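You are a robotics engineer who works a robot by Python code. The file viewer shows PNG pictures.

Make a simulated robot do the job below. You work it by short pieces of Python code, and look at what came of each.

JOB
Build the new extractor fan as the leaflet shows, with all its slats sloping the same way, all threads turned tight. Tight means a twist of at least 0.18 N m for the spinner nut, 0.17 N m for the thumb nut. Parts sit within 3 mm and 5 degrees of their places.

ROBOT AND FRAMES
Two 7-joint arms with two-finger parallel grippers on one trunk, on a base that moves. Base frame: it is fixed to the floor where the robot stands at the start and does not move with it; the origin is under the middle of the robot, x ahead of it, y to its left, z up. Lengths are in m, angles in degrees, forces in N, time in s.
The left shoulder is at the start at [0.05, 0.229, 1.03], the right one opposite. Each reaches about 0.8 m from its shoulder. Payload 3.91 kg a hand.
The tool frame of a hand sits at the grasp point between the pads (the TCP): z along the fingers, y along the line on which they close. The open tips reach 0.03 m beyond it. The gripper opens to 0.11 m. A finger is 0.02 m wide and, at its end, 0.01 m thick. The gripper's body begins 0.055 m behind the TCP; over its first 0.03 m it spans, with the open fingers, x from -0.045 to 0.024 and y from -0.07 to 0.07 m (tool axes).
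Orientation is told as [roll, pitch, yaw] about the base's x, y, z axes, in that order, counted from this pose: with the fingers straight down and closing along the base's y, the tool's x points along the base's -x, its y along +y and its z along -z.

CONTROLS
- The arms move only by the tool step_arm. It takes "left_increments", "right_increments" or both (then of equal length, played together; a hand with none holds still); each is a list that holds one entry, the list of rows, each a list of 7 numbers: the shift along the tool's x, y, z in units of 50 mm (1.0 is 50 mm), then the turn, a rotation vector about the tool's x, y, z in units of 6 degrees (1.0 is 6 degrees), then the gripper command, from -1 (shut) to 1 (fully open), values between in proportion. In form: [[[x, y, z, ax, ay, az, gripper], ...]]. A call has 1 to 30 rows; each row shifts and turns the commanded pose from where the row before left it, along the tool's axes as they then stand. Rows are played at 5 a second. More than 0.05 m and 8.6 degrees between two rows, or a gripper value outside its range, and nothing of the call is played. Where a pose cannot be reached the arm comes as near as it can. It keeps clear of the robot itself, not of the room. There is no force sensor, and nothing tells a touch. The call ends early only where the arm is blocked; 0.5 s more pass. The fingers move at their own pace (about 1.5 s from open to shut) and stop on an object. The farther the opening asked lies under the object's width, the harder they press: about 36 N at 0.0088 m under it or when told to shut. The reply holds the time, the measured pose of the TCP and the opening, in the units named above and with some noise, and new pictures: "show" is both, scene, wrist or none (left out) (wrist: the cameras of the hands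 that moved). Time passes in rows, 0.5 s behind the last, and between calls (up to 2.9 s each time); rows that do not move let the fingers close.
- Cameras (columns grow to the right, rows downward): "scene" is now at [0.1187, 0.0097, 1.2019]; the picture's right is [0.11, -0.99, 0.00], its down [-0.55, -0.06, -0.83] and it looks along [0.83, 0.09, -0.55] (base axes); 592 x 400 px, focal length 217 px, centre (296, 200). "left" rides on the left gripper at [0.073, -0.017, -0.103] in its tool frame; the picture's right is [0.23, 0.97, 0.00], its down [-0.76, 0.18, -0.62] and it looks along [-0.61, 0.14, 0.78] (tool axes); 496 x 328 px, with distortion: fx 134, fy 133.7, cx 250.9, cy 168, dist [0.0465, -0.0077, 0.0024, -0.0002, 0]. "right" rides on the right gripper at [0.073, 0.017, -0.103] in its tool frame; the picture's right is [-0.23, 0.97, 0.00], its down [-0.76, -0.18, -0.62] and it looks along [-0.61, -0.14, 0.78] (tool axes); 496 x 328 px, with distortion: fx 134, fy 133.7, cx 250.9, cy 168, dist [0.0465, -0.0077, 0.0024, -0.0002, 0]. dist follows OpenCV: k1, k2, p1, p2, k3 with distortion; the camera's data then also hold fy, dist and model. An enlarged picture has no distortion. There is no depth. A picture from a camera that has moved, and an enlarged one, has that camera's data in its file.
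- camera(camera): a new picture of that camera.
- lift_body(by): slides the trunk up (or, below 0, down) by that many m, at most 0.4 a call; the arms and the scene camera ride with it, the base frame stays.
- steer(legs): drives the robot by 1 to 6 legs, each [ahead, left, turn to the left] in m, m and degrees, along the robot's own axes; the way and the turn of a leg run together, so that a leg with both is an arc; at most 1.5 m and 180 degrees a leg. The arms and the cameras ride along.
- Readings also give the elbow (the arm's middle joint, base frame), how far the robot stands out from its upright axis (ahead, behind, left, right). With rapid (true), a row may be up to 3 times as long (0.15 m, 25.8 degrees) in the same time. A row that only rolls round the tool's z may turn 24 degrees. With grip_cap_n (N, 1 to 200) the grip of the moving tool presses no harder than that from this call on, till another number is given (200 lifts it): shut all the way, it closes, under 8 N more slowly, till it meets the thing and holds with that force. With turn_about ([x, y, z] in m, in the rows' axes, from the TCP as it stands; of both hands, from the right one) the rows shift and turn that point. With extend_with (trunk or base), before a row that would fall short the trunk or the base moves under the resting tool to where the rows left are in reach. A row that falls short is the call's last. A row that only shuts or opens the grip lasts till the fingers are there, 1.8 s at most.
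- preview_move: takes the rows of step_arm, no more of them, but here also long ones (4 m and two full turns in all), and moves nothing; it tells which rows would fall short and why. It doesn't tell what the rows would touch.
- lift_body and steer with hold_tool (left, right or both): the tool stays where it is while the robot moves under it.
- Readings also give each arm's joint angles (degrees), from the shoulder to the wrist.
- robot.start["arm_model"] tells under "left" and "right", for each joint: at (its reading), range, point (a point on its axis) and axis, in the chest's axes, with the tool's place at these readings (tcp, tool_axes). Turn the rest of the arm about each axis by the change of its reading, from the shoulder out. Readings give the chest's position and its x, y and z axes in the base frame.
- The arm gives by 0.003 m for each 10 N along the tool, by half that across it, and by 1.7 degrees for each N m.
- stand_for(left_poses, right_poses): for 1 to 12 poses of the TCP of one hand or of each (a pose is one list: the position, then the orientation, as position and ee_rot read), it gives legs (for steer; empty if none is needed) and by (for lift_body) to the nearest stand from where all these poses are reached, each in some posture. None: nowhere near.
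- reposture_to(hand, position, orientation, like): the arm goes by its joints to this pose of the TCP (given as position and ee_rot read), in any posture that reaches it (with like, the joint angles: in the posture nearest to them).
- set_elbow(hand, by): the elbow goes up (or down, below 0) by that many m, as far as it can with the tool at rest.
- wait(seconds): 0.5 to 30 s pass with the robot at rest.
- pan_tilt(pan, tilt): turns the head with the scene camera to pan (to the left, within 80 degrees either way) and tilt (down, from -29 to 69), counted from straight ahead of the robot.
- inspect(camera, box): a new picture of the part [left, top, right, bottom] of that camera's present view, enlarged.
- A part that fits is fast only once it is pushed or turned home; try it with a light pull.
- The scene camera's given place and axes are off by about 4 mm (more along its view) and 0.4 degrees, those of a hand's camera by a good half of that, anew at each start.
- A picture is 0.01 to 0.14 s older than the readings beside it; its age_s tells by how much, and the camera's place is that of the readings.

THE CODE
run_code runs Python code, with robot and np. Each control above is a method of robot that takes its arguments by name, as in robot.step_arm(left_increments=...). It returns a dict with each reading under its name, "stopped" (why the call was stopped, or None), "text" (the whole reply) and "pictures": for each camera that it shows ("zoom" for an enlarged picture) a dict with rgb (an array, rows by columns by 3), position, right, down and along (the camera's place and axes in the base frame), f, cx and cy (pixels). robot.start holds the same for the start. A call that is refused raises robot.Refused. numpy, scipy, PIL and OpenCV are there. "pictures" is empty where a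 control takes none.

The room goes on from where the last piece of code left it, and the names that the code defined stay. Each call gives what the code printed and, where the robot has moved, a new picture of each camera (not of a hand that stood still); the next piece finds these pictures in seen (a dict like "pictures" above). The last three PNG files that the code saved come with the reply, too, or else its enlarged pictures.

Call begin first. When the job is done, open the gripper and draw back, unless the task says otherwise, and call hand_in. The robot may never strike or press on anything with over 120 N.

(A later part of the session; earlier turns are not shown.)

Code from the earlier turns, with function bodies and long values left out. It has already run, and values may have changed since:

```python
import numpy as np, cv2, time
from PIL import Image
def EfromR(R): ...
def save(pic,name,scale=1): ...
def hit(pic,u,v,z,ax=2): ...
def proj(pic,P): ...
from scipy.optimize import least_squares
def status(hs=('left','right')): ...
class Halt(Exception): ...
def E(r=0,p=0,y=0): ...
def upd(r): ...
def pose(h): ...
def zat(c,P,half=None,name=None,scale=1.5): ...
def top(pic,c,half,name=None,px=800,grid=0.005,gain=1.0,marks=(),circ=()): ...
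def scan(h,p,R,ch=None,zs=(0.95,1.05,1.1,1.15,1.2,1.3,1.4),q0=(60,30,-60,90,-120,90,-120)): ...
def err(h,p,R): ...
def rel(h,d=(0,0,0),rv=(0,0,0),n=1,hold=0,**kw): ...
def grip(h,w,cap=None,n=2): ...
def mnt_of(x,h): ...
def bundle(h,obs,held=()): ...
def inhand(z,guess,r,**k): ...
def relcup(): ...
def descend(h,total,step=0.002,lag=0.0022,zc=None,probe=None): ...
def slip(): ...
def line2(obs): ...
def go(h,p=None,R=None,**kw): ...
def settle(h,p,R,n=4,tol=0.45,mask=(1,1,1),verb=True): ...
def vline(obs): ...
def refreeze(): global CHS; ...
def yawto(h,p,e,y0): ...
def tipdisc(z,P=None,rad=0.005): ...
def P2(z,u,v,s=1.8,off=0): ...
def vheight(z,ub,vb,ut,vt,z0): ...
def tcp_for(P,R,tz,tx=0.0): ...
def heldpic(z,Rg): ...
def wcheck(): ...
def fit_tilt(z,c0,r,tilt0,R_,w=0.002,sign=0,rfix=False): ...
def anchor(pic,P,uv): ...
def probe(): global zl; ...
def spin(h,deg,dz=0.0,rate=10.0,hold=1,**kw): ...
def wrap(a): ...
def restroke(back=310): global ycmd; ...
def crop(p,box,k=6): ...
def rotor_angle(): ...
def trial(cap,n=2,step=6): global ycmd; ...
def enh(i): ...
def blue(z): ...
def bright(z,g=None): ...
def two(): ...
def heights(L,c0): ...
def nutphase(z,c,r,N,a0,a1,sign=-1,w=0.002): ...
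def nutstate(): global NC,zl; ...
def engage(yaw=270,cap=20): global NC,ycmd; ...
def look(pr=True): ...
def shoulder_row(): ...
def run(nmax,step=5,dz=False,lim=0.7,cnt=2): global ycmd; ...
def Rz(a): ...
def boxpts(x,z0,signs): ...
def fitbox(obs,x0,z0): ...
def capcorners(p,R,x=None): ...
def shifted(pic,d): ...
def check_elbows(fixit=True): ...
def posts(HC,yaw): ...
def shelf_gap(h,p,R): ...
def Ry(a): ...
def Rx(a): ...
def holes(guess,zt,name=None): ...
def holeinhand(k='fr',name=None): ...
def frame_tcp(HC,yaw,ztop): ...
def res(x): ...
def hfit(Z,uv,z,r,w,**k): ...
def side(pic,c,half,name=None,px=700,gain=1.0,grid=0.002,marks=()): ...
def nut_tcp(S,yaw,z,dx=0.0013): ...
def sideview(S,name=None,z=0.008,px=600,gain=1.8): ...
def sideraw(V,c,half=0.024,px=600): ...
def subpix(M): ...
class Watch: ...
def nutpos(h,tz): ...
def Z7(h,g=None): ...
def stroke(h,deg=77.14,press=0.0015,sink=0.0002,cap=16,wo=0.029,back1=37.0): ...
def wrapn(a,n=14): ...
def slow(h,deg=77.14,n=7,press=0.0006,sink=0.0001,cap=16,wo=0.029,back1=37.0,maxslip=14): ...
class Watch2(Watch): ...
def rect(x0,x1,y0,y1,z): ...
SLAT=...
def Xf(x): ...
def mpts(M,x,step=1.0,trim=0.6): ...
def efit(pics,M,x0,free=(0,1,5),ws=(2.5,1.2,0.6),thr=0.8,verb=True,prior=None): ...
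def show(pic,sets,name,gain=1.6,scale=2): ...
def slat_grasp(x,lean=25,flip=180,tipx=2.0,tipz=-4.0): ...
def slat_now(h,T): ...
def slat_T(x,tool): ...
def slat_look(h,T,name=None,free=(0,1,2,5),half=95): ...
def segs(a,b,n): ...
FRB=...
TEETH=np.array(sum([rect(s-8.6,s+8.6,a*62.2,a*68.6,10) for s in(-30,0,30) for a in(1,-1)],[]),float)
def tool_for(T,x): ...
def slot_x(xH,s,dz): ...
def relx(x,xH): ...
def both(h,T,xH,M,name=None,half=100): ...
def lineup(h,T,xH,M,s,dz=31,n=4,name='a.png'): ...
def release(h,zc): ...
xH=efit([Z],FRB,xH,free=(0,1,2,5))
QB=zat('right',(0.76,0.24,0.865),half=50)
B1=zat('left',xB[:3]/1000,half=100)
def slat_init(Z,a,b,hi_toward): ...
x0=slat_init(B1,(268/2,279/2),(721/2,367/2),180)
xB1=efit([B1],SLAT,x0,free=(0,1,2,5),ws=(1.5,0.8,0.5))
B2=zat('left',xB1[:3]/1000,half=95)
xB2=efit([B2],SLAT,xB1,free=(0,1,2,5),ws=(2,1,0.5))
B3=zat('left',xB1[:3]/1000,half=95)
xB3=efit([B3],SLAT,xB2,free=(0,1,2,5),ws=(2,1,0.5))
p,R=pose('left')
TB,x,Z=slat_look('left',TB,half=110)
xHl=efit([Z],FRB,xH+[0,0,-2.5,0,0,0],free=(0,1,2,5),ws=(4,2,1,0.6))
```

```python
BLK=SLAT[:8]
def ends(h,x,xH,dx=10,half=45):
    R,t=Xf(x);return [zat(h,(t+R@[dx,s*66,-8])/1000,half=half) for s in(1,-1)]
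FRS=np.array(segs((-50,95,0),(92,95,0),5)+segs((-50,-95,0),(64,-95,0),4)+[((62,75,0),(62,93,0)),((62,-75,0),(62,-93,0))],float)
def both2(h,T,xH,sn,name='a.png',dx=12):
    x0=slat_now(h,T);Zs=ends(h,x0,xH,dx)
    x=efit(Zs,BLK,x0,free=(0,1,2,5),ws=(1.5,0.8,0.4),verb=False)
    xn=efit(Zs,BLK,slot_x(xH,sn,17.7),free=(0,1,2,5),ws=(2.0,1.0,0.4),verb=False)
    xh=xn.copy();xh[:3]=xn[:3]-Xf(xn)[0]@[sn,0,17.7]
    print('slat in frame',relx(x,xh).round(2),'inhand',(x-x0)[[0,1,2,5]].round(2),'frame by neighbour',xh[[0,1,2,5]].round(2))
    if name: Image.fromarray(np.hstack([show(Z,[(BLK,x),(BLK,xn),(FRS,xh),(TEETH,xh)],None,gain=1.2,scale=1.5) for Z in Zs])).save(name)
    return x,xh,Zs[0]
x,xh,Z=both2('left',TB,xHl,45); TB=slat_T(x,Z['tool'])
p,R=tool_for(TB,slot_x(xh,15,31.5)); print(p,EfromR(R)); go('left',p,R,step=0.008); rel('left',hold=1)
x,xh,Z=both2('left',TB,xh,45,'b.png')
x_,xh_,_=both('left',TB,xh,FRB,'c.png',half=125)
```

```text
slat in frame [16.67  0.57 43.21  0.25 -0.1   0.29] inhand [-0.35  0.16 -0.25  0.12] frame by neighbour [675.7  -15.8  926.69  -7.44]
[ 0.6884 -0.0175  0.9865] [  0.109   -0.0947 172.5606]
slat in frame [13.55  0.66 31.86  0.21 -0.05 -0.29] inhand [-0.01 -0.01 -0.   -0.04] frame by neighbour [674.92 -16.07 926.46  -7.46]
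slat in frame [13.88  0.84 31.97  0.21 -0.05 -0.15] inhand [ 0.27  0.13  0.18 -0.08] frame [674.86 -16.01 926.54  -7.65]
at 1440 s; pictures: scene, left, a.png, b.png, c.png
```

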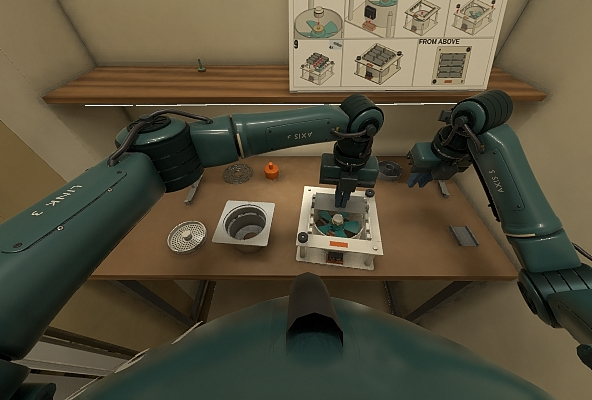

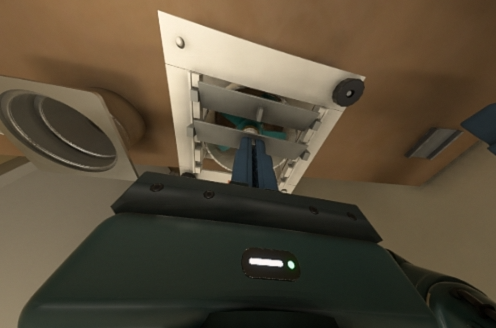

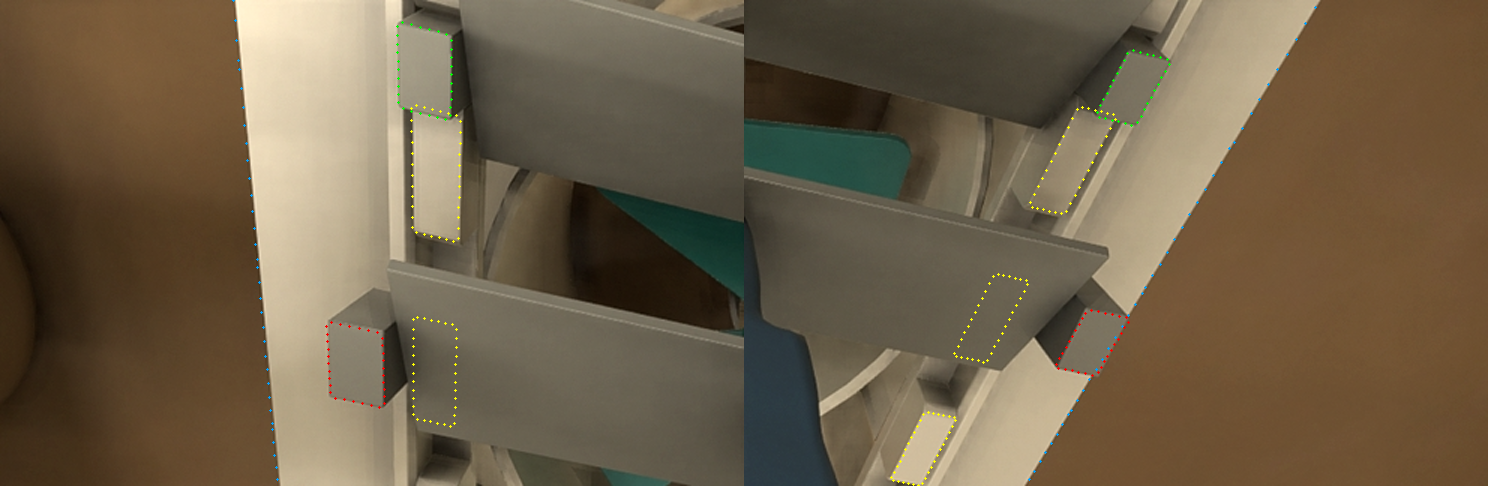

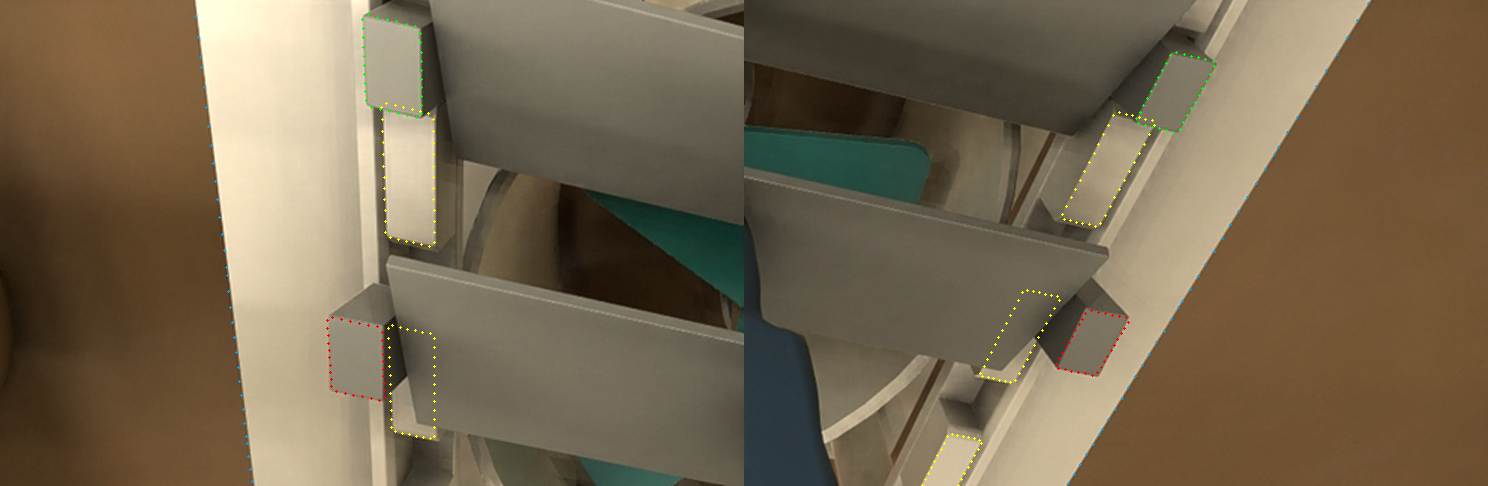

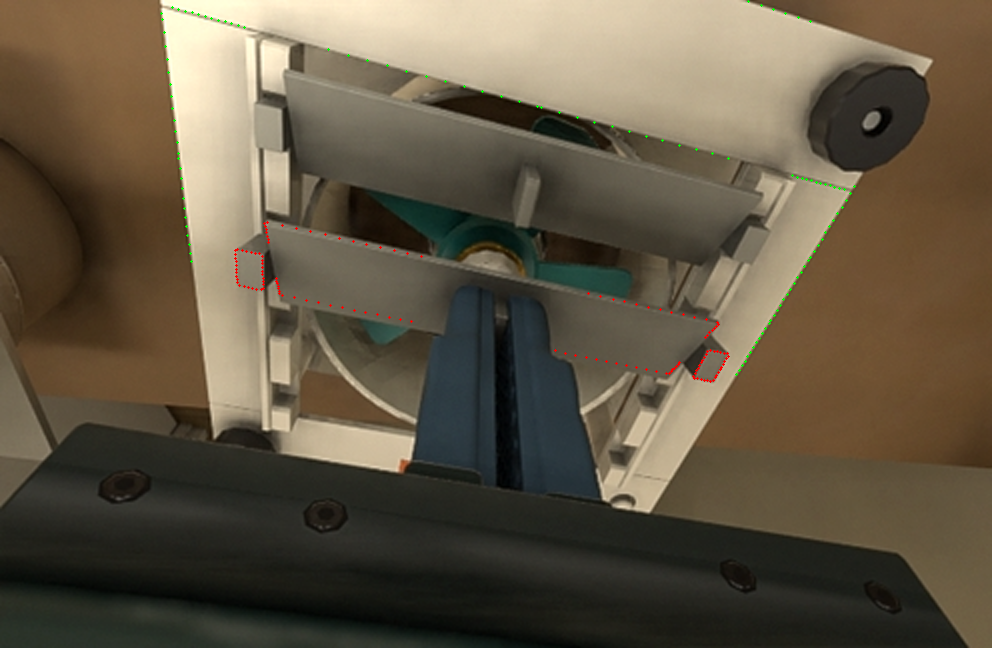

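```python
def lineup2(h,T,xh,s,sn,dz=31,n=5,dx=12):
    for i in range(n):
        x,xh,Z=both2(h,T,xh,sn,'a.png',dx); r=relx(x,xh);T=slat_T(x,Z['tool'])
        if abs(r[0]-s)<0.45 and abs(r[1])<0.5 and abs(r[5])<0.2 and abs(r[3])<0.4 and abs(r[2]-dz)<1.5 or i==n-1: break
        p,R=tool_for(T,slot_x(xh,s,dz));e,a=err(h,p,R)
        if np.abs(e).max()>6 or np.abs(a).max()>3: raise Halt('far')
        rel(h,e/1000*0.7,a*0.7,hold=2)
    return T,xh,r
TB,xh,r=lineup2('left',TB,xh,15,45)
if abs(r[0]-15)<0.8 and abs(r[1])<0.8:
    zc=descend('left',0.021,step=0.0015,lag=0.0030)
    x,xh,Z=both2('left',TB,xh,45,'b.png')
    z=zat('scene',(0.69,-0.02,0.94),half=55); save(z,'c.png',2)
```

```text
slat in frame [13.69  0.67 31.88  0.21 -0.05 -0.4 ] inhand [ 0.13 -0.02  0.02 -0.14] frame by neighbour [674.92 -16.06 926.46  -7.46]
slat in frame [13.72  0.59 32.   -0.18 -0.08  0.05] inhand [-0.07  0.01 -0.01  0.06] frame by neighbour [674.91 -16.36 926.13  -7.44]
slat in frame [14.85  0.89 30.92 -0.1  -0.2   0.05] inhand [ 0.01  0.01  0.02 -0.  ] frame by neighbour [675.65 -15.74 926.55  -7.45]
slat in frame [14.85 -0.15 30.84 -0.1  -0.19  0.14] inhand [-0.08  0.01  0.02  0.08] frame by neighbour [675.52 -15.77 926.65  -7.46]
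cmd 984.3 [689.  -17.4 984.4] [  0.2   0.  172.7] lag 0.1 0.003 
cmd 982.8 [687.6 -18.3 983.8] [  0.3   0.1 172.6] lag 1.1 0.003 
cmd 981.3 [688.4 -18.6 981.7] [  0.2  -0.  172.7] lag 0.5 0.003 
cmd 979.8 [688.3 -18.4 979.9] [ -0.   -0.3 172.6] lag 0.1 0.003 
cmd 978.3 [688.9 -17.5 978.8] [ -0.   -0.1 172.6] lag 0.5 0.003 
cmd 976.8 [688.7 -17.6 978.8] [ -0.   -0.  172.6] lag 2.1 0.003 
cmd 975.3 [688.3 -17.5 975. ] [ -0.2  -0.2 172.6] lag -0.3 0.003 
cmd 973.8 [688.  -18.4 973.8] [ -0.1  -0.2 172.6] lag 0.0 0.003 
cmd 972.3 [687.7 -17.8 973.1] [  0.   -0.2 172.6] lag 0.9 0.003 
cmd 970.8 [687.7 -17.5 972.5] [  0.   -0.3 172.6] lag 1.7 0.003 
cmd 969.3 [687.5 -18.3 972. ] [ -0.1  -0.3 172.6] lag 2.7 0.003 
cmd 967.8 [687.7 -18.3 971.2] [  0.1  -0.2 172.7] lag 3.4 0.003 
slat in frame [16.34 -0.26 17.55  0.05  0.09 -0.04] inhand [ 0.03 -0.01  0.05 -0.03] frame by neighbour [673.67 -16.17 925.36  -7.34]
at 1449 s; pictures: scene, left, a.png, b.png, c.png
```

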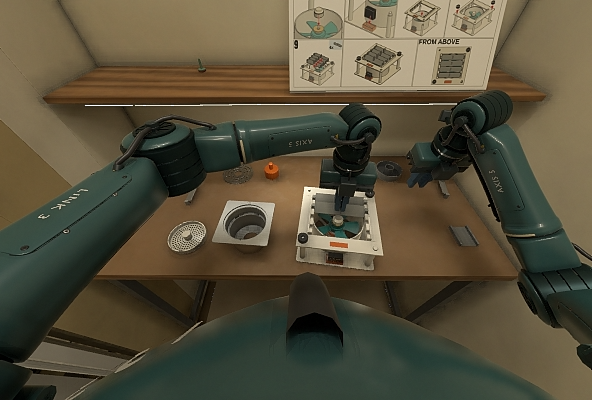

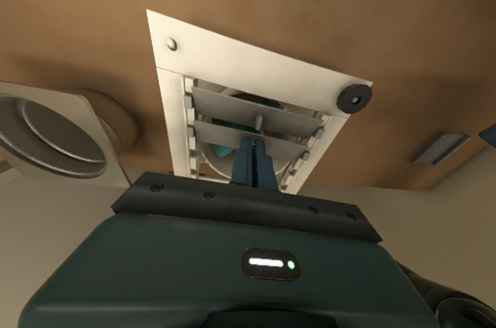

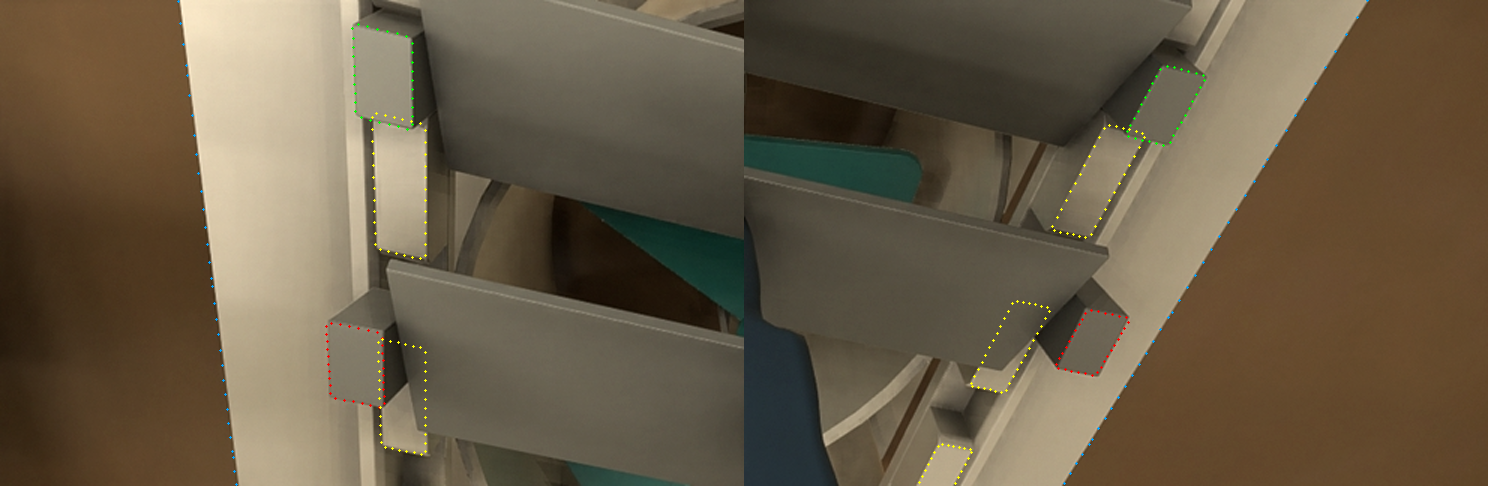

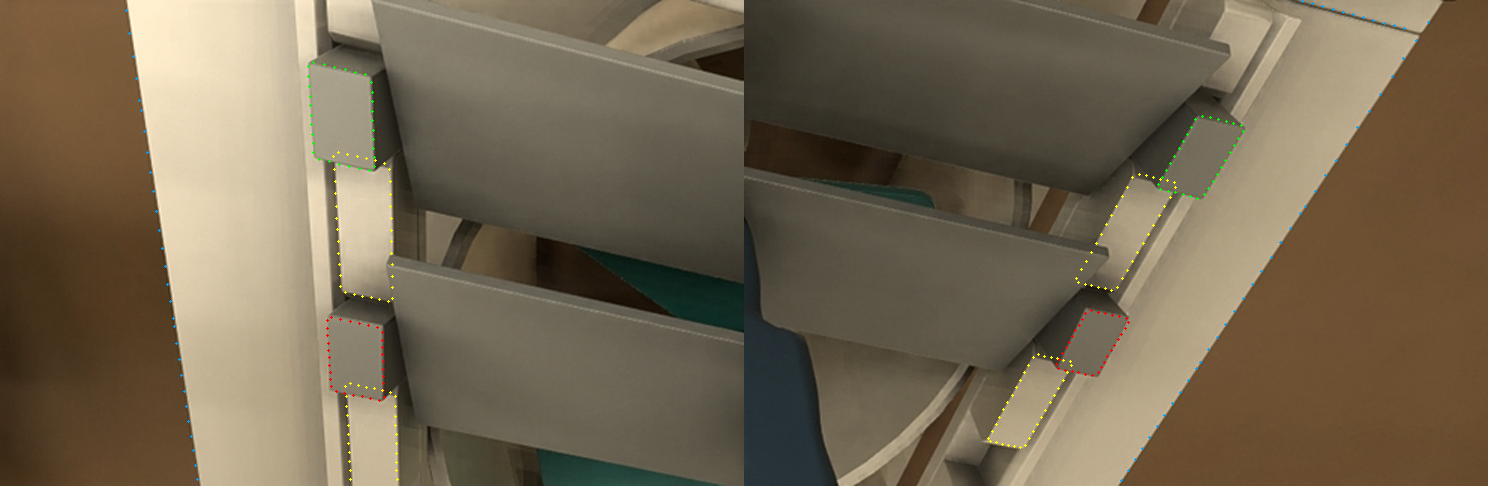

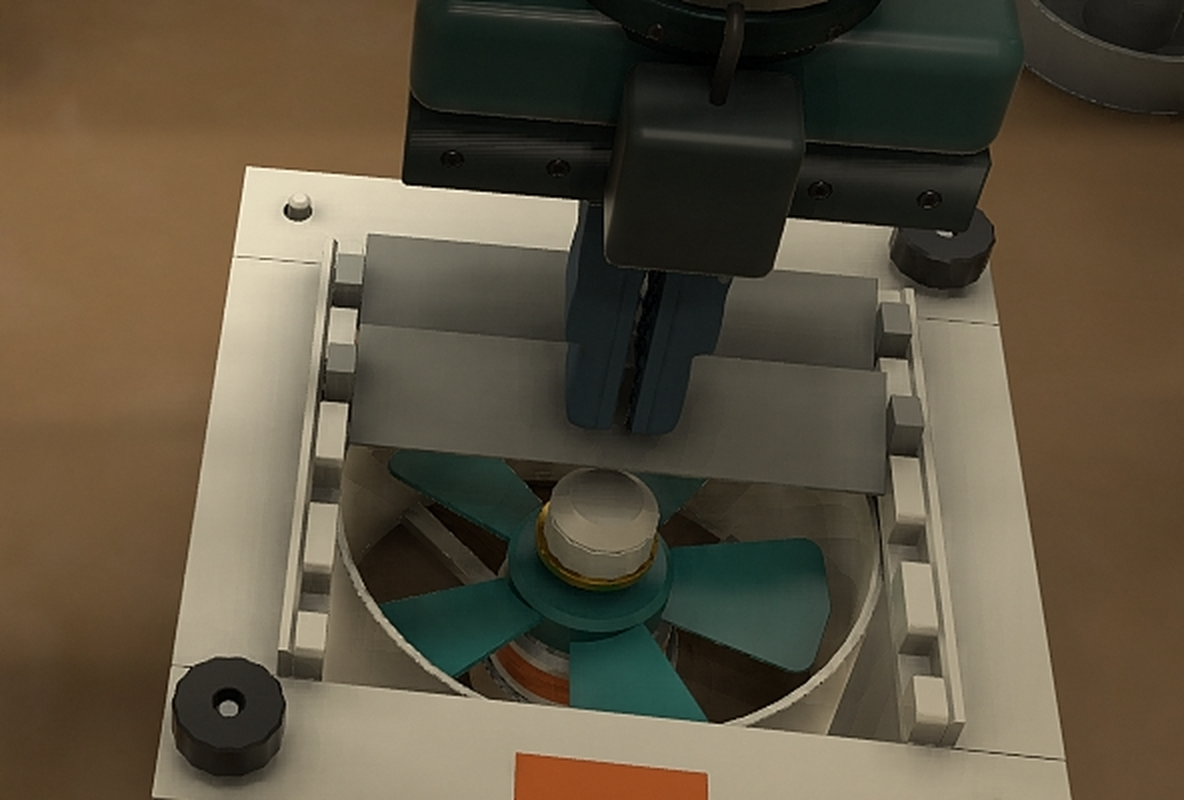

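```python
release('left',zc)
Z=zat('left',(0.70,-0.018,0.94),half=130); xHl=efit([Z],FRB,xh,free=(0,1,2,5))
for s in(45,15): print(relx(efit([Z],BLK,slot_x(xHl,s,17.7),free=(0,1,2,5),ws=(2,1,0.5),verb=False),xHl).round(2))
show(Z,[(FRB,xHl)],'a.png',gain=1.1)
p,R=pose('left'); go('left',p+[0,0,0.012],R)
go('left',(0.69,0.20,1.01),E(0,12,110),step=0.03,ang=6)
go('right',(0.70,-0.20,1.0),E(0,0,-150),ang=6); status()
r=upd(robot.steer(legs=[[0.055,-0.005,0]])); print(r['stopped'])
upd(robot.wait(seconds=1)); refreeze(); status()
```

```text
opening 0.0162
fit [674.   -15.59 925.3    0.     0.    -7.22] n [146] of 168 mad 0.068
[45.09 -0.04 17.29  0.    0.   -0.06]
[14.94 -0.22 17.05  0.    0.   -0.09]
left [0.6898 0.2015 1.0079] [ -0.1  11.9 109.9] open 0.0158 J [82.6, 40.8, -83.4, 105.2, -93.7, 81.3, -6.3] el [0.528 0.498 1.181]
right [ 0.6988 -0.2003  1.0009] [  -0.3    0.2 -149.9] open 0.0158 J [49.5, 43.7, -36.1, 100.4, -115.9, 115.2, 7.1] el [ 0.467 -0.354  1.072]
chest [0.2311 0.0815 1.2087] hd 8.3 out [0.564, 0.295, 0.479, 0.509] t 1459.2
None
left [0.7443 0.1959 1.0087] [  0.1  11.9 109.8] open 0.0158 J [82.6, 40.7, -83.3, 105.1, -93.5, 81.4, -6.3] el [0.582 0.493 1.182]
right [ 0.753  -0.2053  1.0016] [  -0.3    0.3 -150.1] open 0.0158 J [49.5, 43.7, -36.0, 100.4, -115.9, 115.2, 7.2] el [ 0.521 -0.357  1.073]
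chest [0.2856 0.0774 1.2089] hd 8.5 out [0.564, 0.295, 0.479, 0.509] t 1461.6
at 1462 s; pictures: scene, right, left, a.png
```

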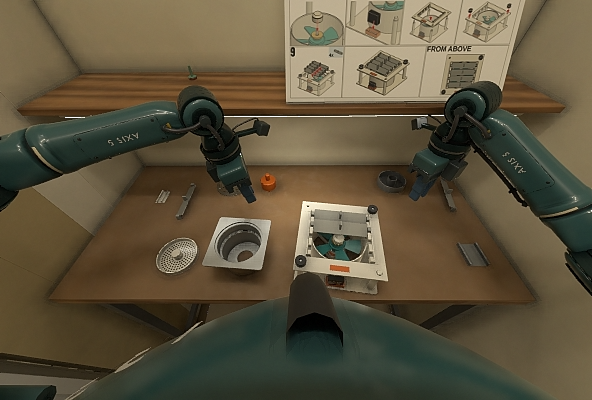

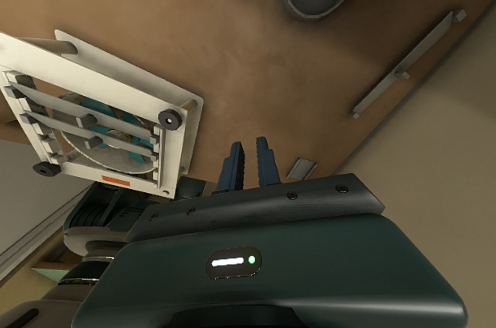

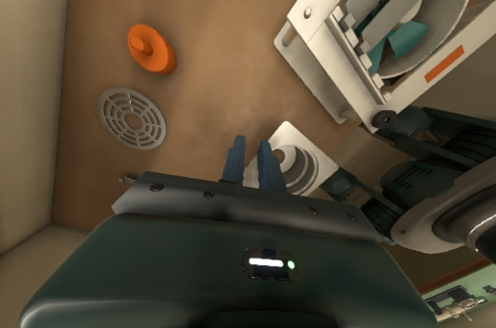

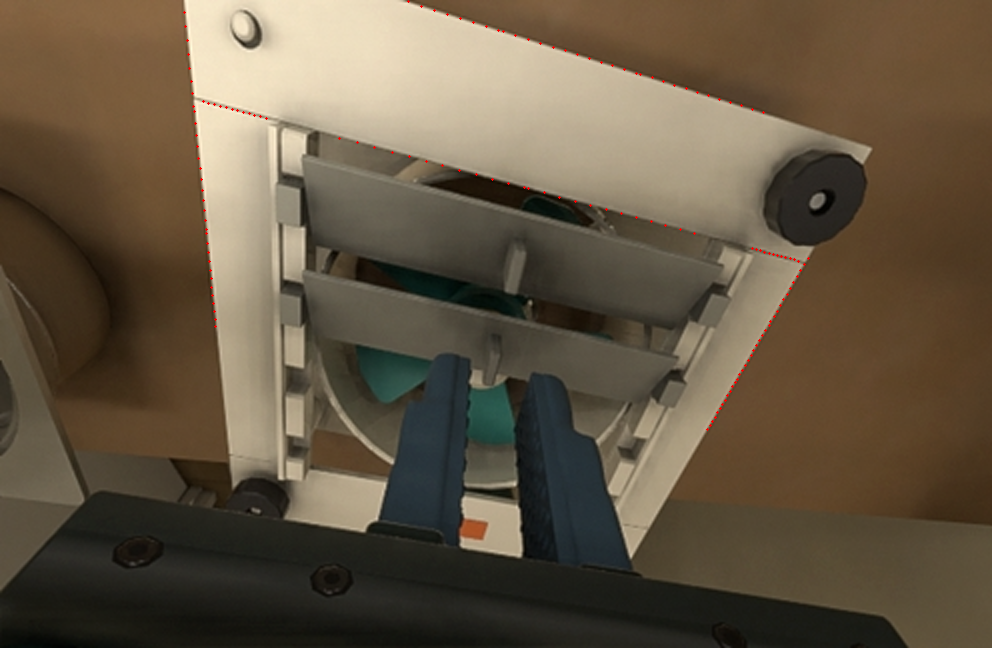

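```python
RL=E(0,33,90)
for P in((0.75,0.33,0.98),(0.755,0.46,0.93),(0.847,0.47,0.895),(0.847,0.44,0.888)):
    scan('left',P,RL,zs=(0.95,1.05),q0=(50,30,-20,60,-150,95,-90));print(shelf_gap('left',P,RL))
go('left',(0.745,0.32,0.985),E(0,15,90),step=0.025,chunk=2,w=0.02)
go('left',(0.75,0.42,0.93),E(0,28,90),step=0.025,chunk=2); status(('left',))
L1=zat('left',(0.847,0.424,0.865),half=110); save(L1,'a.png',2)
top(L1,(0.847,0.424,0.8645),0.09,'b.png',px=900,grid=0.01,gain=1.4);
```

```text
left (0.75, 0.33, 0.98) [ 0. 33. 90.]
    [  31.   28.   -3.   96. -112.  115.  -65.] err 0.0 0.0 el [0.493 0.452 0.984] wr [0.75  0.433 1.139]
    [ 37.  48. -27.  96. -92.  94. -60.] err 0.0 0.0 el [0.48  0.531 1.05 ] wr [0.75  0.433 1.139]
0.015999999999999952
left (0.755, 0.46, 0.93) [ 0. 33. 90.]
    [  30.   35.    6.   76. -117.  115.  -90.] err 0.0 0.0 el [0.479 0.485 0.999] wr [0.755 0.563 1.089]
    [ 32.  51. -17.  76. -94.  99. -85.] err 0.0 0.0 el [0.458 0.544 1.05 ] wr [0.755 0.563 1.089]
0.02759946430166387
left (0.847, 0.47, 0.895) [ 0. 33. 90.]
    [  56.   23.   15.   32. -150.  106. -113.] err 0.0 0.0 el [0.581 0.434 1.067] wr [0.847 0.573 1.054]
    [  56.   23.   15.   32. -150.  106. -113.] err 0.0 0.0 el [0.581 0.435 1.067] wr [0.847 0.573 1.054]
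0.01865259209036934
left (0.847, 0.44, 0.888) [ 0. 33. 90.]
    [  51.   20.   15.   40. -149.  107. -109.] err 0.0 0.0 el [0.574 0.417 1.044] wr [0.847 0.543 1.047]
    [  51.   28.   -6.   40. -126.  102. -103.] err 0.0 0.0 el [0.562 0.448 1.05 ] wr [0.847 0.543 1.047]
0.025652592090369457
left [0.748  0.422  0.9327] [-0.  27.6 89.7] open 0.0197 J [27.1, 36.8, -1.3, 86.2, -113.9, 111.2, -80.1] el [0.467 0.491 0.999]
chest [0.2856 0.0774 1.2093] hd 8.5 out [0.564, 0.295, 0.485, 0.51] t 1474.2
at 1474 s; pictures: scene, left, a.png, b.png
```

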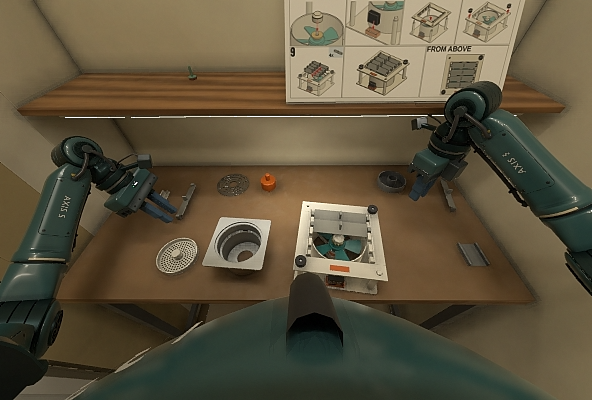

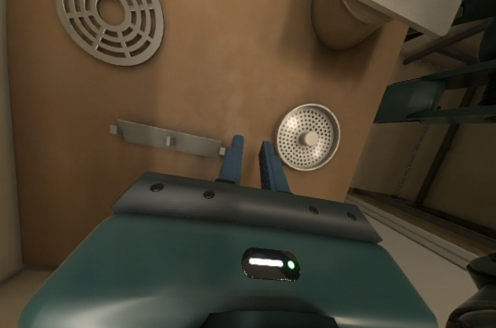

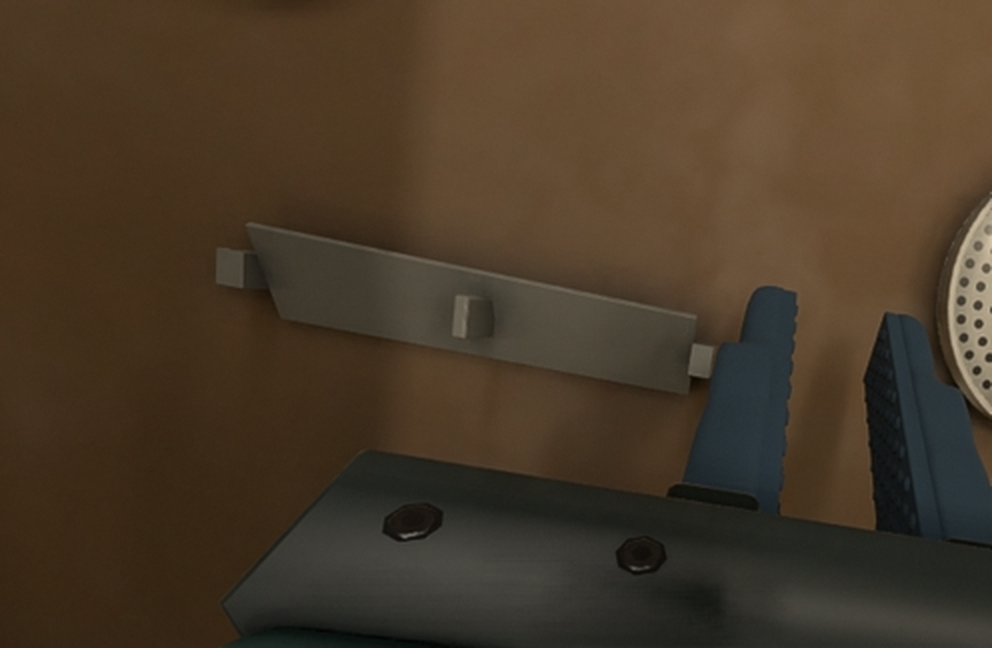

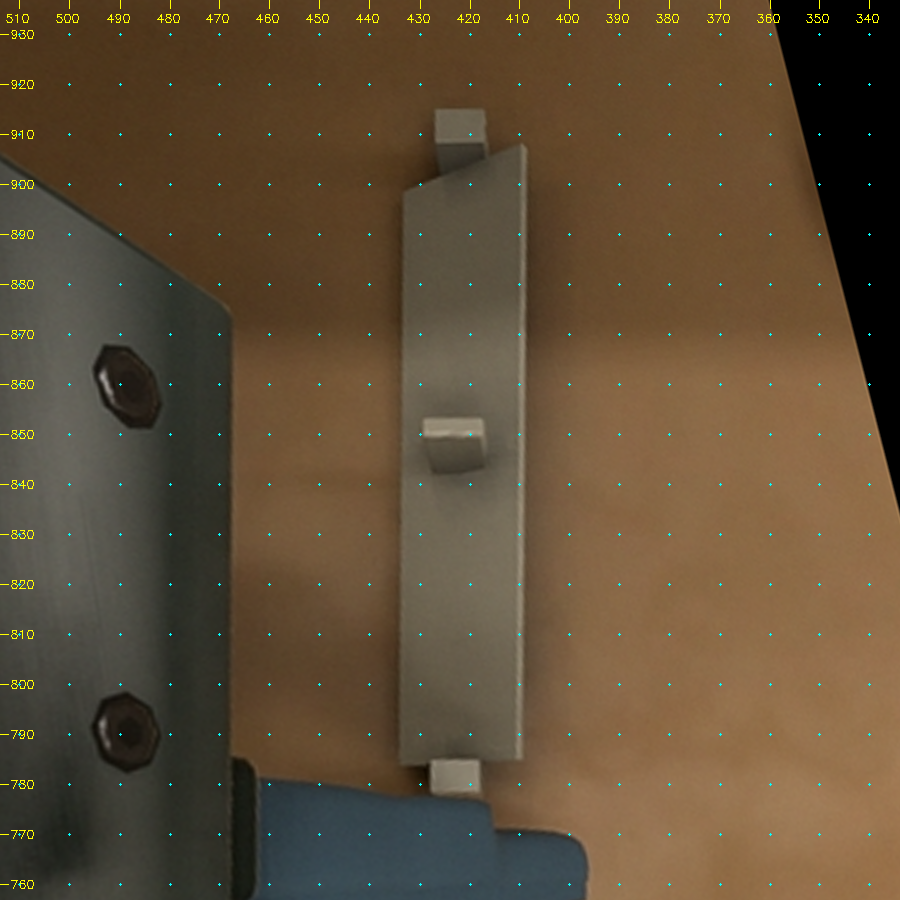

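```python
xL=efit([L1],SLAT,[846.5,422.3,864.5,0,0,-90.4],free=(0,1,2,5),ws=(1.5,0.8,0.5))
p,R=slat_grasp(xL,lean=28,tipx=2,tipz=-3.3); print(p,EfromR(R))
go('left',(0.752,0.456,0.893),R,step=0.015,chunk=2); status(('left',))
go('left',(p[0],0.456,0.892),R,step=0.016,chunk=2); settle('left',(p[0],0.456,0.892),R,n=2); status(('left',))
L2=zat('left',xL[:3]/1000,half=100); xL2=efit([L2],SLAT,xL,free=(0,1,2,5),ws=(2,1,0.5)); show(L2,[(SLAT,xL2)],'a.png');
```

```text
fit [846.36 422.36 865.65   0.     0.   -90.46] n [140] of 140 mad 0.142
[0.8465 0.434  0.888 ] [ 0.     28.     89.5387]
left [0.7523 0.4558 0.8925] [ 0.  28.1 89.8] open 0.0197 J [26.5, 33.0, 4.9, 76.7, -122.4, 111.0, -92.0] el [0.47  0.476 0.986]
chest [0.2856 0.0774 1.2096] hd 8.5 out [0.564, 0.295, 0.516, 0.509] t 1478.4
settle 1 [ 0.21 -0.6   0.89] [-0.41 -0.17 -0.31]
left [0.8462 0.4566 0.8911] [ 0.2 27.6 89.9] open 0.0197 J [51.7, 31.4, -15.2, 42.1, -121.7, 99.5, -100.7] el [0.558 0.46  1.057]
chest [0.2856 0.0774 1.2095] hd 8.5 out [0.617, 0.295, 0.518, 0.509] t 1483.3
fit [846.24 423.38 865.31   0.     0.   -90.19] n [140] of 140 mad 0.129
at 1483 s; pictures: scene, left, a.png
```

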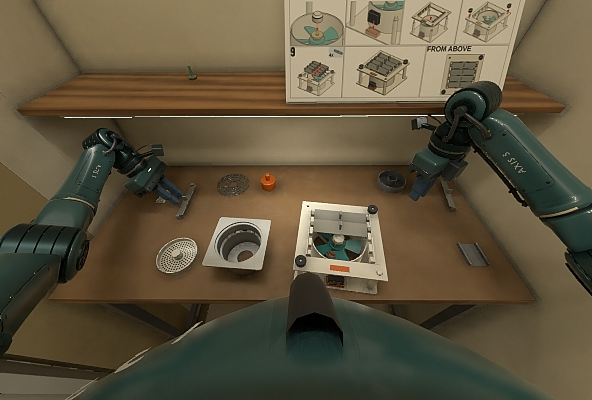

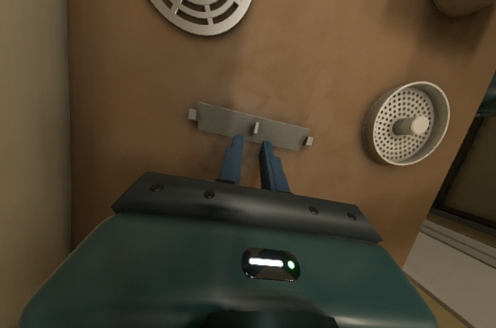

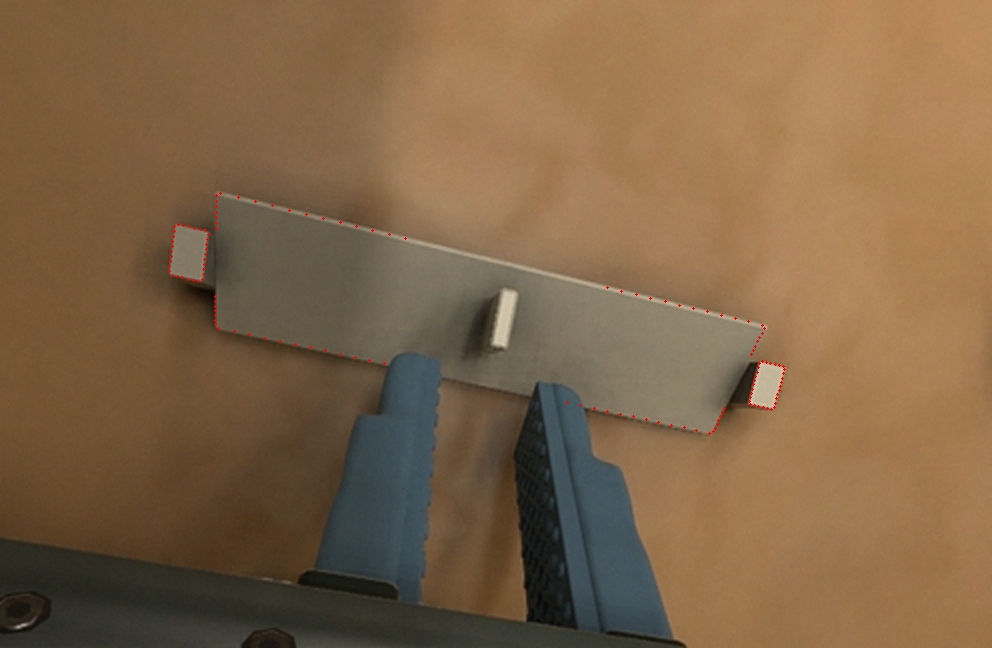

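```python
p,R=slat_grasp(xL2,lean=28,tipx=2,tipz=-3.3)
go('left',p+[0,0,0.002],R,step=0.008,chunk=2); settle('left',p,R)
L3=zat('left',xL[:3]/1000,half=100); xL3=efit([L3],SLAT,xL2,free=(0,1,2,5),ws=(2,1,0.5)); print((slat_grasp(xL3,lean=28,tipx=2,tipz=-3.3)[0]-pose('left')[0])*1000)
grip('left',0,cap=25,n=5)
TL=slat_T(xL3,L3['tool']); TL,x,Z=slat_look('left',TL,half=100)
p,R=pose('left'); go('left',p+[-0.002,0,0.006],R,step=0.004)
go('left',(0.765,0.43,0.896),R,step=0.016,chunk=2)
go('left',(0.755,0.40,0.95),R,step=0.02,chunk=2)
go('left',(0.745,0.31,1.0),E(0,22,92),step=0.025,chunk=2); status(('left',))
TL,x,Z=slat_look('left',TL,'a.png',half=100)
```

```text
settle 3 [ 0.52 -0.83 -0.27] [-0.14  0.04 -0.09]
fit [846.35 423.11 865.64   0.     0.   -90.53] n [140] of 140 mad 0.121
[ 0.6968 -1.1014  0.0636]
opening 0.0032
fit [846.51 419.86 866.18  -0.01  -0.19 -90.56] n [140] of 140 mad 0.092
  change [-0.5  -2.47  1.36  0.    0.    0.21]
left [0.7453 0.312  0.9984] [-0.4 21.8 91.9] open 0.0032 J [38.6, 38.4, -21.0, 102.2, -107.6, 109.0, -50.9] el [0.505 0.493 1.028]
chest [0.2856 0.0774 1.2081] hd 8.5 out [0.564, 0.295, 0.488, 0.509] t 1501.8
fit [746.17 298.52 975.83   0.34   6.08 -88.15] n [139] of 140 mad 0.139
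  change [ 0.11 -0.65 -0.22  0.    0.   -0.06]
at 1502 s; pictures: scene, left, a.png
```

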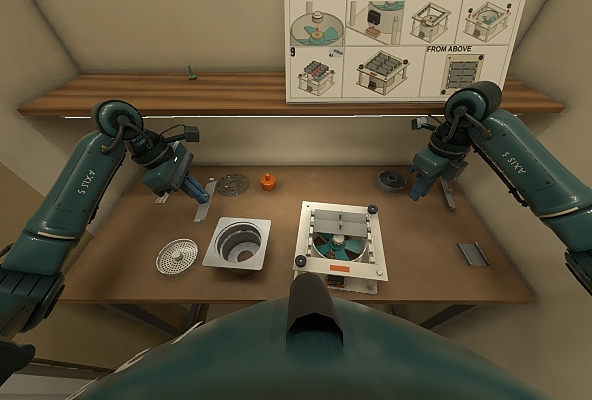

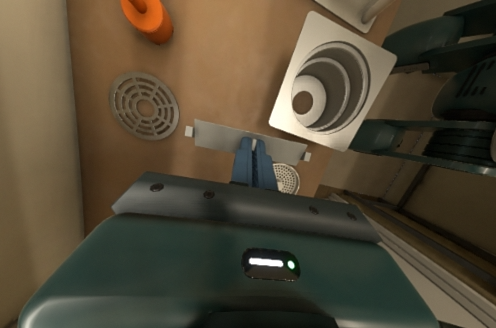

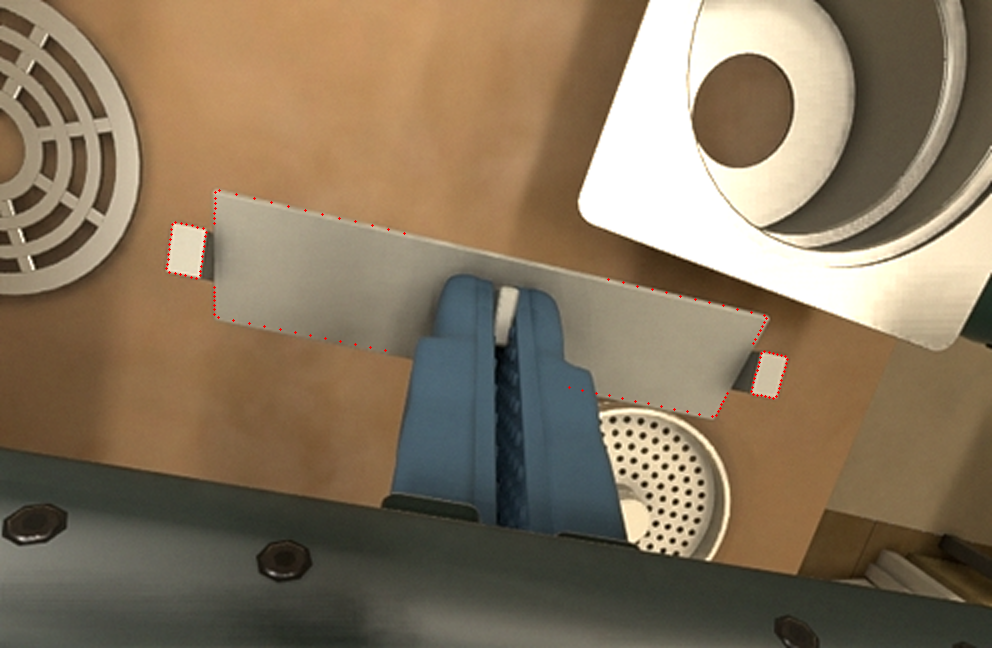

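```python
a=efit([L3],SLAT,xL3,free=(0,1,2,3,4,5),ws=(1.0,0.6,0.4))
a=efit([L2],SLAT,xL2,free=(0,1,2,3,4,5),ws=(1.0,0.6,0.4))
print(x.round(2))
b=efit([Z],SLAT,x,free=(0,1,2,3,4,5),ws=(1.5,1.0,0.6,0.4))
Zs=ends('left',x,None,dx=0,half=42)
c=efit(Zs,SLAT,b,free=(0,1,2,3,4,5),ws=(1.0,0.6,0.4))
Image.fromarray(np.hstack([show(q,[(SLAT,c)],None,gain=1.2,scale=1.5) for q in Zs])).save('a.png')
z=zat('scene',x[:3]/1000,half=49); save(z,'b.png',1.5)
```

```text
fit [845.5  423.16 866.2    1.66   1.81 -90.53] n [138] of 140 mad 0.083
fit [845.89 423.41 865.52   0.68   1.14 -90.12] n [140] of 140 mad 0.067
[746.17 298.52 975.83   0.34   6.08 -88.15]
fit [745.91 298.49 975.87   0.88   8.79 -88.15] n [140] of 140 mad 0.088
fit [745.62 298.38 976.1    1.59   9.11 -88.18] n [66, 69] of 140 mad 0.084
at 1502 s; pictures: a.png, b.png
```

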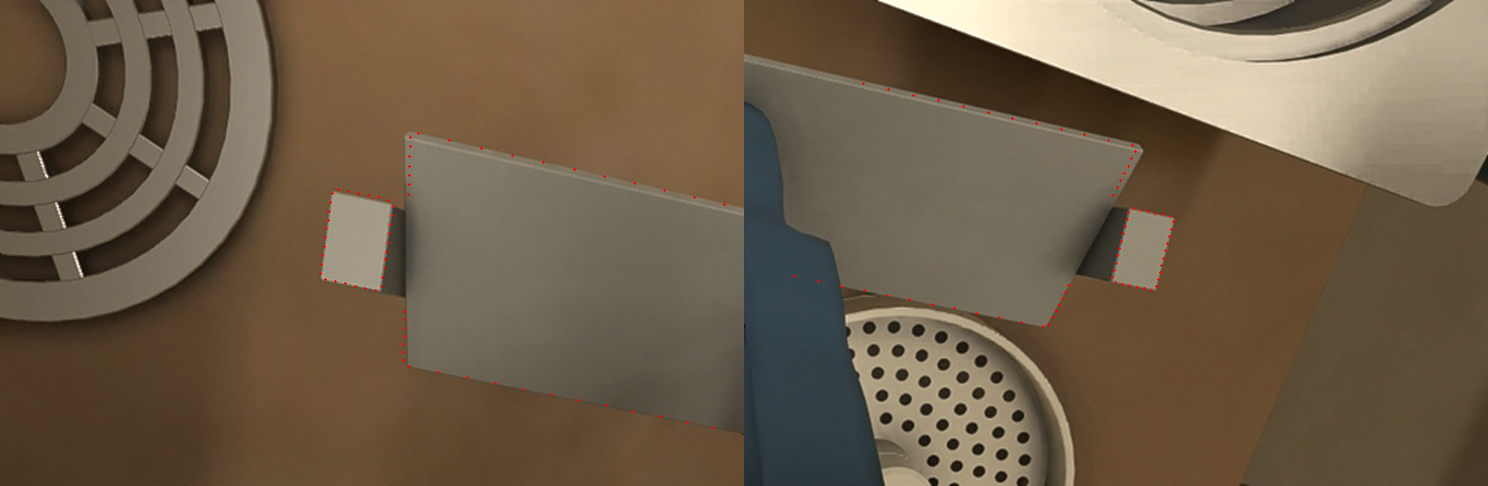

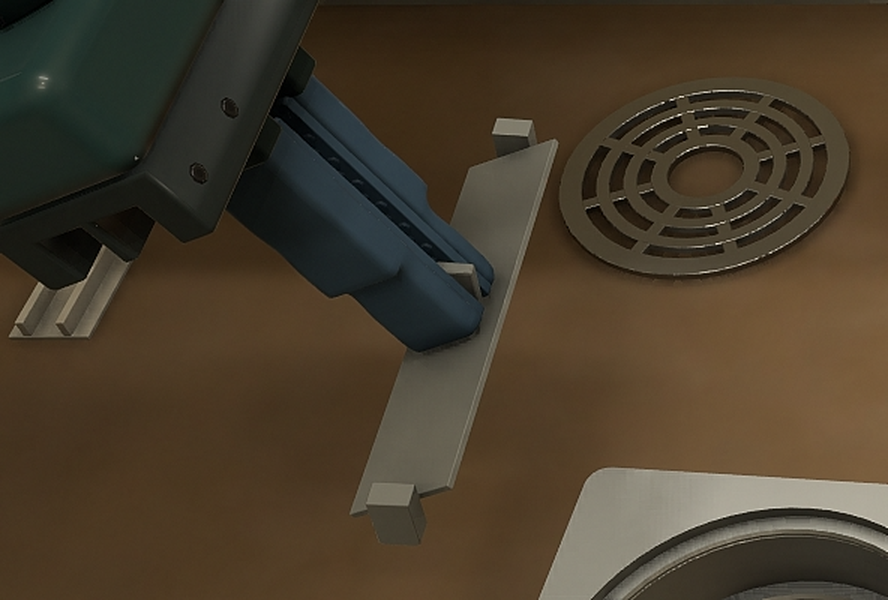

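```python
pts=[((-5,-61.4,0),(374,482)),((5,-61.4,0),(415,484)),((5,-67.9,0),(410,507)),((-5,-67.9,0),(367,503)),((-5,-67.9,-17.8),(378,543)),((5,-67.9,-17.8),(420,545)),
((-5,67.9,0),(497,118)),((5,67.9,0),(531,120)),((5,61.4,0),(528,135)),((-5,61.4,0),(493,133)),((13,61.2,-1.5),(552,139)),((-13,61.2,-13.3),(469,166)),((13,-61.2,-1.5),(449,486)),((-13,-61.2,-13.3),(350,514))]
def res(y):
    R_,t=Xf(np.r_[y[:3],x[3],y[3:]]);return np.concatenate([proj(z,(R_@P+t)/1000)[0]-np.array(uv)/1.5 for P,uv in pts])
s=least_squares(res,x[[0,1,2,4,5]]);print(s.x.round(2),s.fun.round(1))
x[4]+=1.2; TL=slat_T(x,Z['tool'])
go('left',(0.70,0.16,1.01),E(0,22,130),step=0.025,ang=5)
p,R=tool_for(TL,slot_x(xHl,-15,50)); print(p,EfromR(R)); go('left',p,R,step=0.025,ang=5); status()
x,xHl,Z=both('left',TL,xHl,FRB,'a.png',half=115)
```

```text
[741.13 290.47 983.74   7.49 -88.  ] [-1.3 -0.8  0.2 -0.7 -1.1 -1.5 -1.5 -0.3  1.3  1.6  1.6  1.6 -1.  -0.4  0.5  0.  -0.8  0.4 -1.8 -0.   3.   2.  -0.1 -0.5  1.3  1.1 -0.3 -2.1]
[ 0.6429 -0.0119  0.996 ] [ -0.0287  29.0631 173.0504]
left [ 0.6419 -0.0111  0.9986] [  0.1  28.6 173.2] open 0.0032 J [71.2, -0.2, -85.0, 111.2, -135.1, 105.6, 95.3] el [0.631 0.283 1.113]
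right [ 0.753  -0.2048  1.0022] [  -0.4    0.3 -150. ] open 0.0158 J [49.4, 43.7, -36.1, 100.4, -115.9, 115.0, 7.1] el [ 0.521 -0.356  1.074]
chest [0.2856 0.0774 1.2107] hd 8.5 out [0.564, 0.295, 0.295, 0.509] t 1509.9
slat in frame [-16.49  -0.33  51.58  -0.09   0.43   0.34] inhand [-0.08  0.   -0.32  0.01] frame [674.29 -14.69 925.93  -7.44]
at 1510 s; pictures: scene, left, a.png
```

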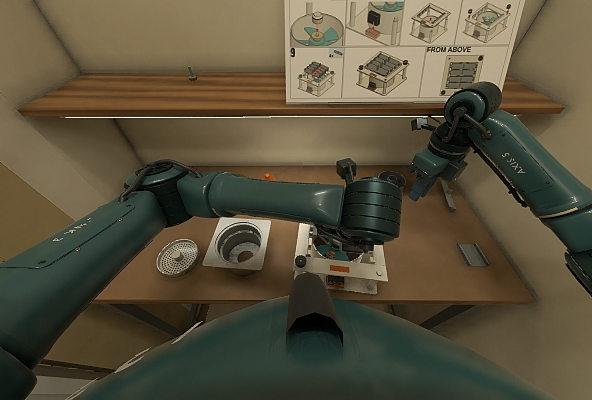

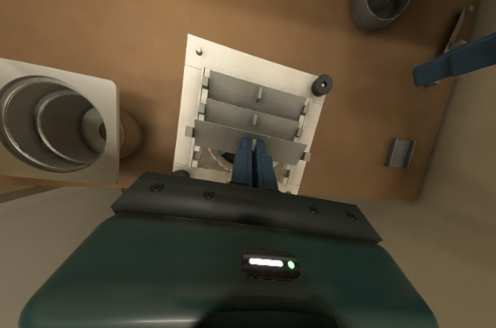

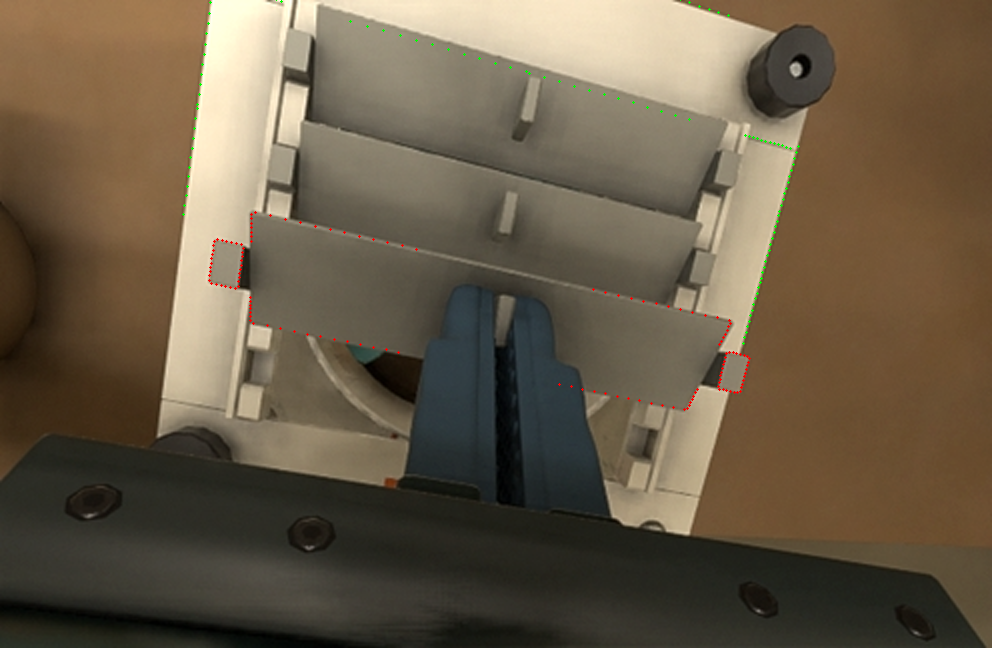

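```python
p,R=tool_for(TL,slot_x(xHl,-15,33)); go('left',p,R,step=0.008); rel('left',hold=1)
TL,xh,r=lineup2('left',TL,xHl,-15,15)
x0=slat_now('left',TL);Zs=ends('left',x0,xh,dx=-5,half=48)
T30=np.array(sum([rect(s-8.6,s+8.6,a*62.2,a*68.6,10) for s in(-30,0) for a in(1,-1)],[]),float)
Image.fromarray(np.hstack([show(q,[(BLK,x0),(T30,xh)],None,gain=1.1,scale=1.5) for q in Zs])).save('b.png')
```

```text
slat in frame [-13.96   0.74  33.75  -0.09  -0.15   0.26] inhand [-0.12  0.11 -0.33 -0.03] frame by neighbour [673.17 -15.24 926.42  -7.52]
slat in frame [-13.88  -0.38  31.71  -0.07  -0.12  -0.26] inhand [-0.   -0.01 -0.01 -0.  ] frame by neighbour [673.   -15.22 926.34  -7.56]
slat in frame [-14.9   -0.31  31.62  -0.14  -0.14  -0.24] inhand [ 0.    0.   -0.02 -0.  ] frame by neighbour [673.46 -15.24 926.2   -7.46]
slat in frame [-15.14   0.59  30.48  -0.11  -0.16   0.26] inhand [-0.    0.   -0.01 -0.  ] frame by neighbour [673.5  -15.24 926.47  -7.52]
slat in frame [-14.82  -0.39  30.43   0.32   0.56   0.27] inhand [-0.    0.   -0.02  0.01] frame by neighbour [672.77 -15.11 925.82  -7.5 ]
at 1515 s; pictures: scene, left, a.png, b.png
```

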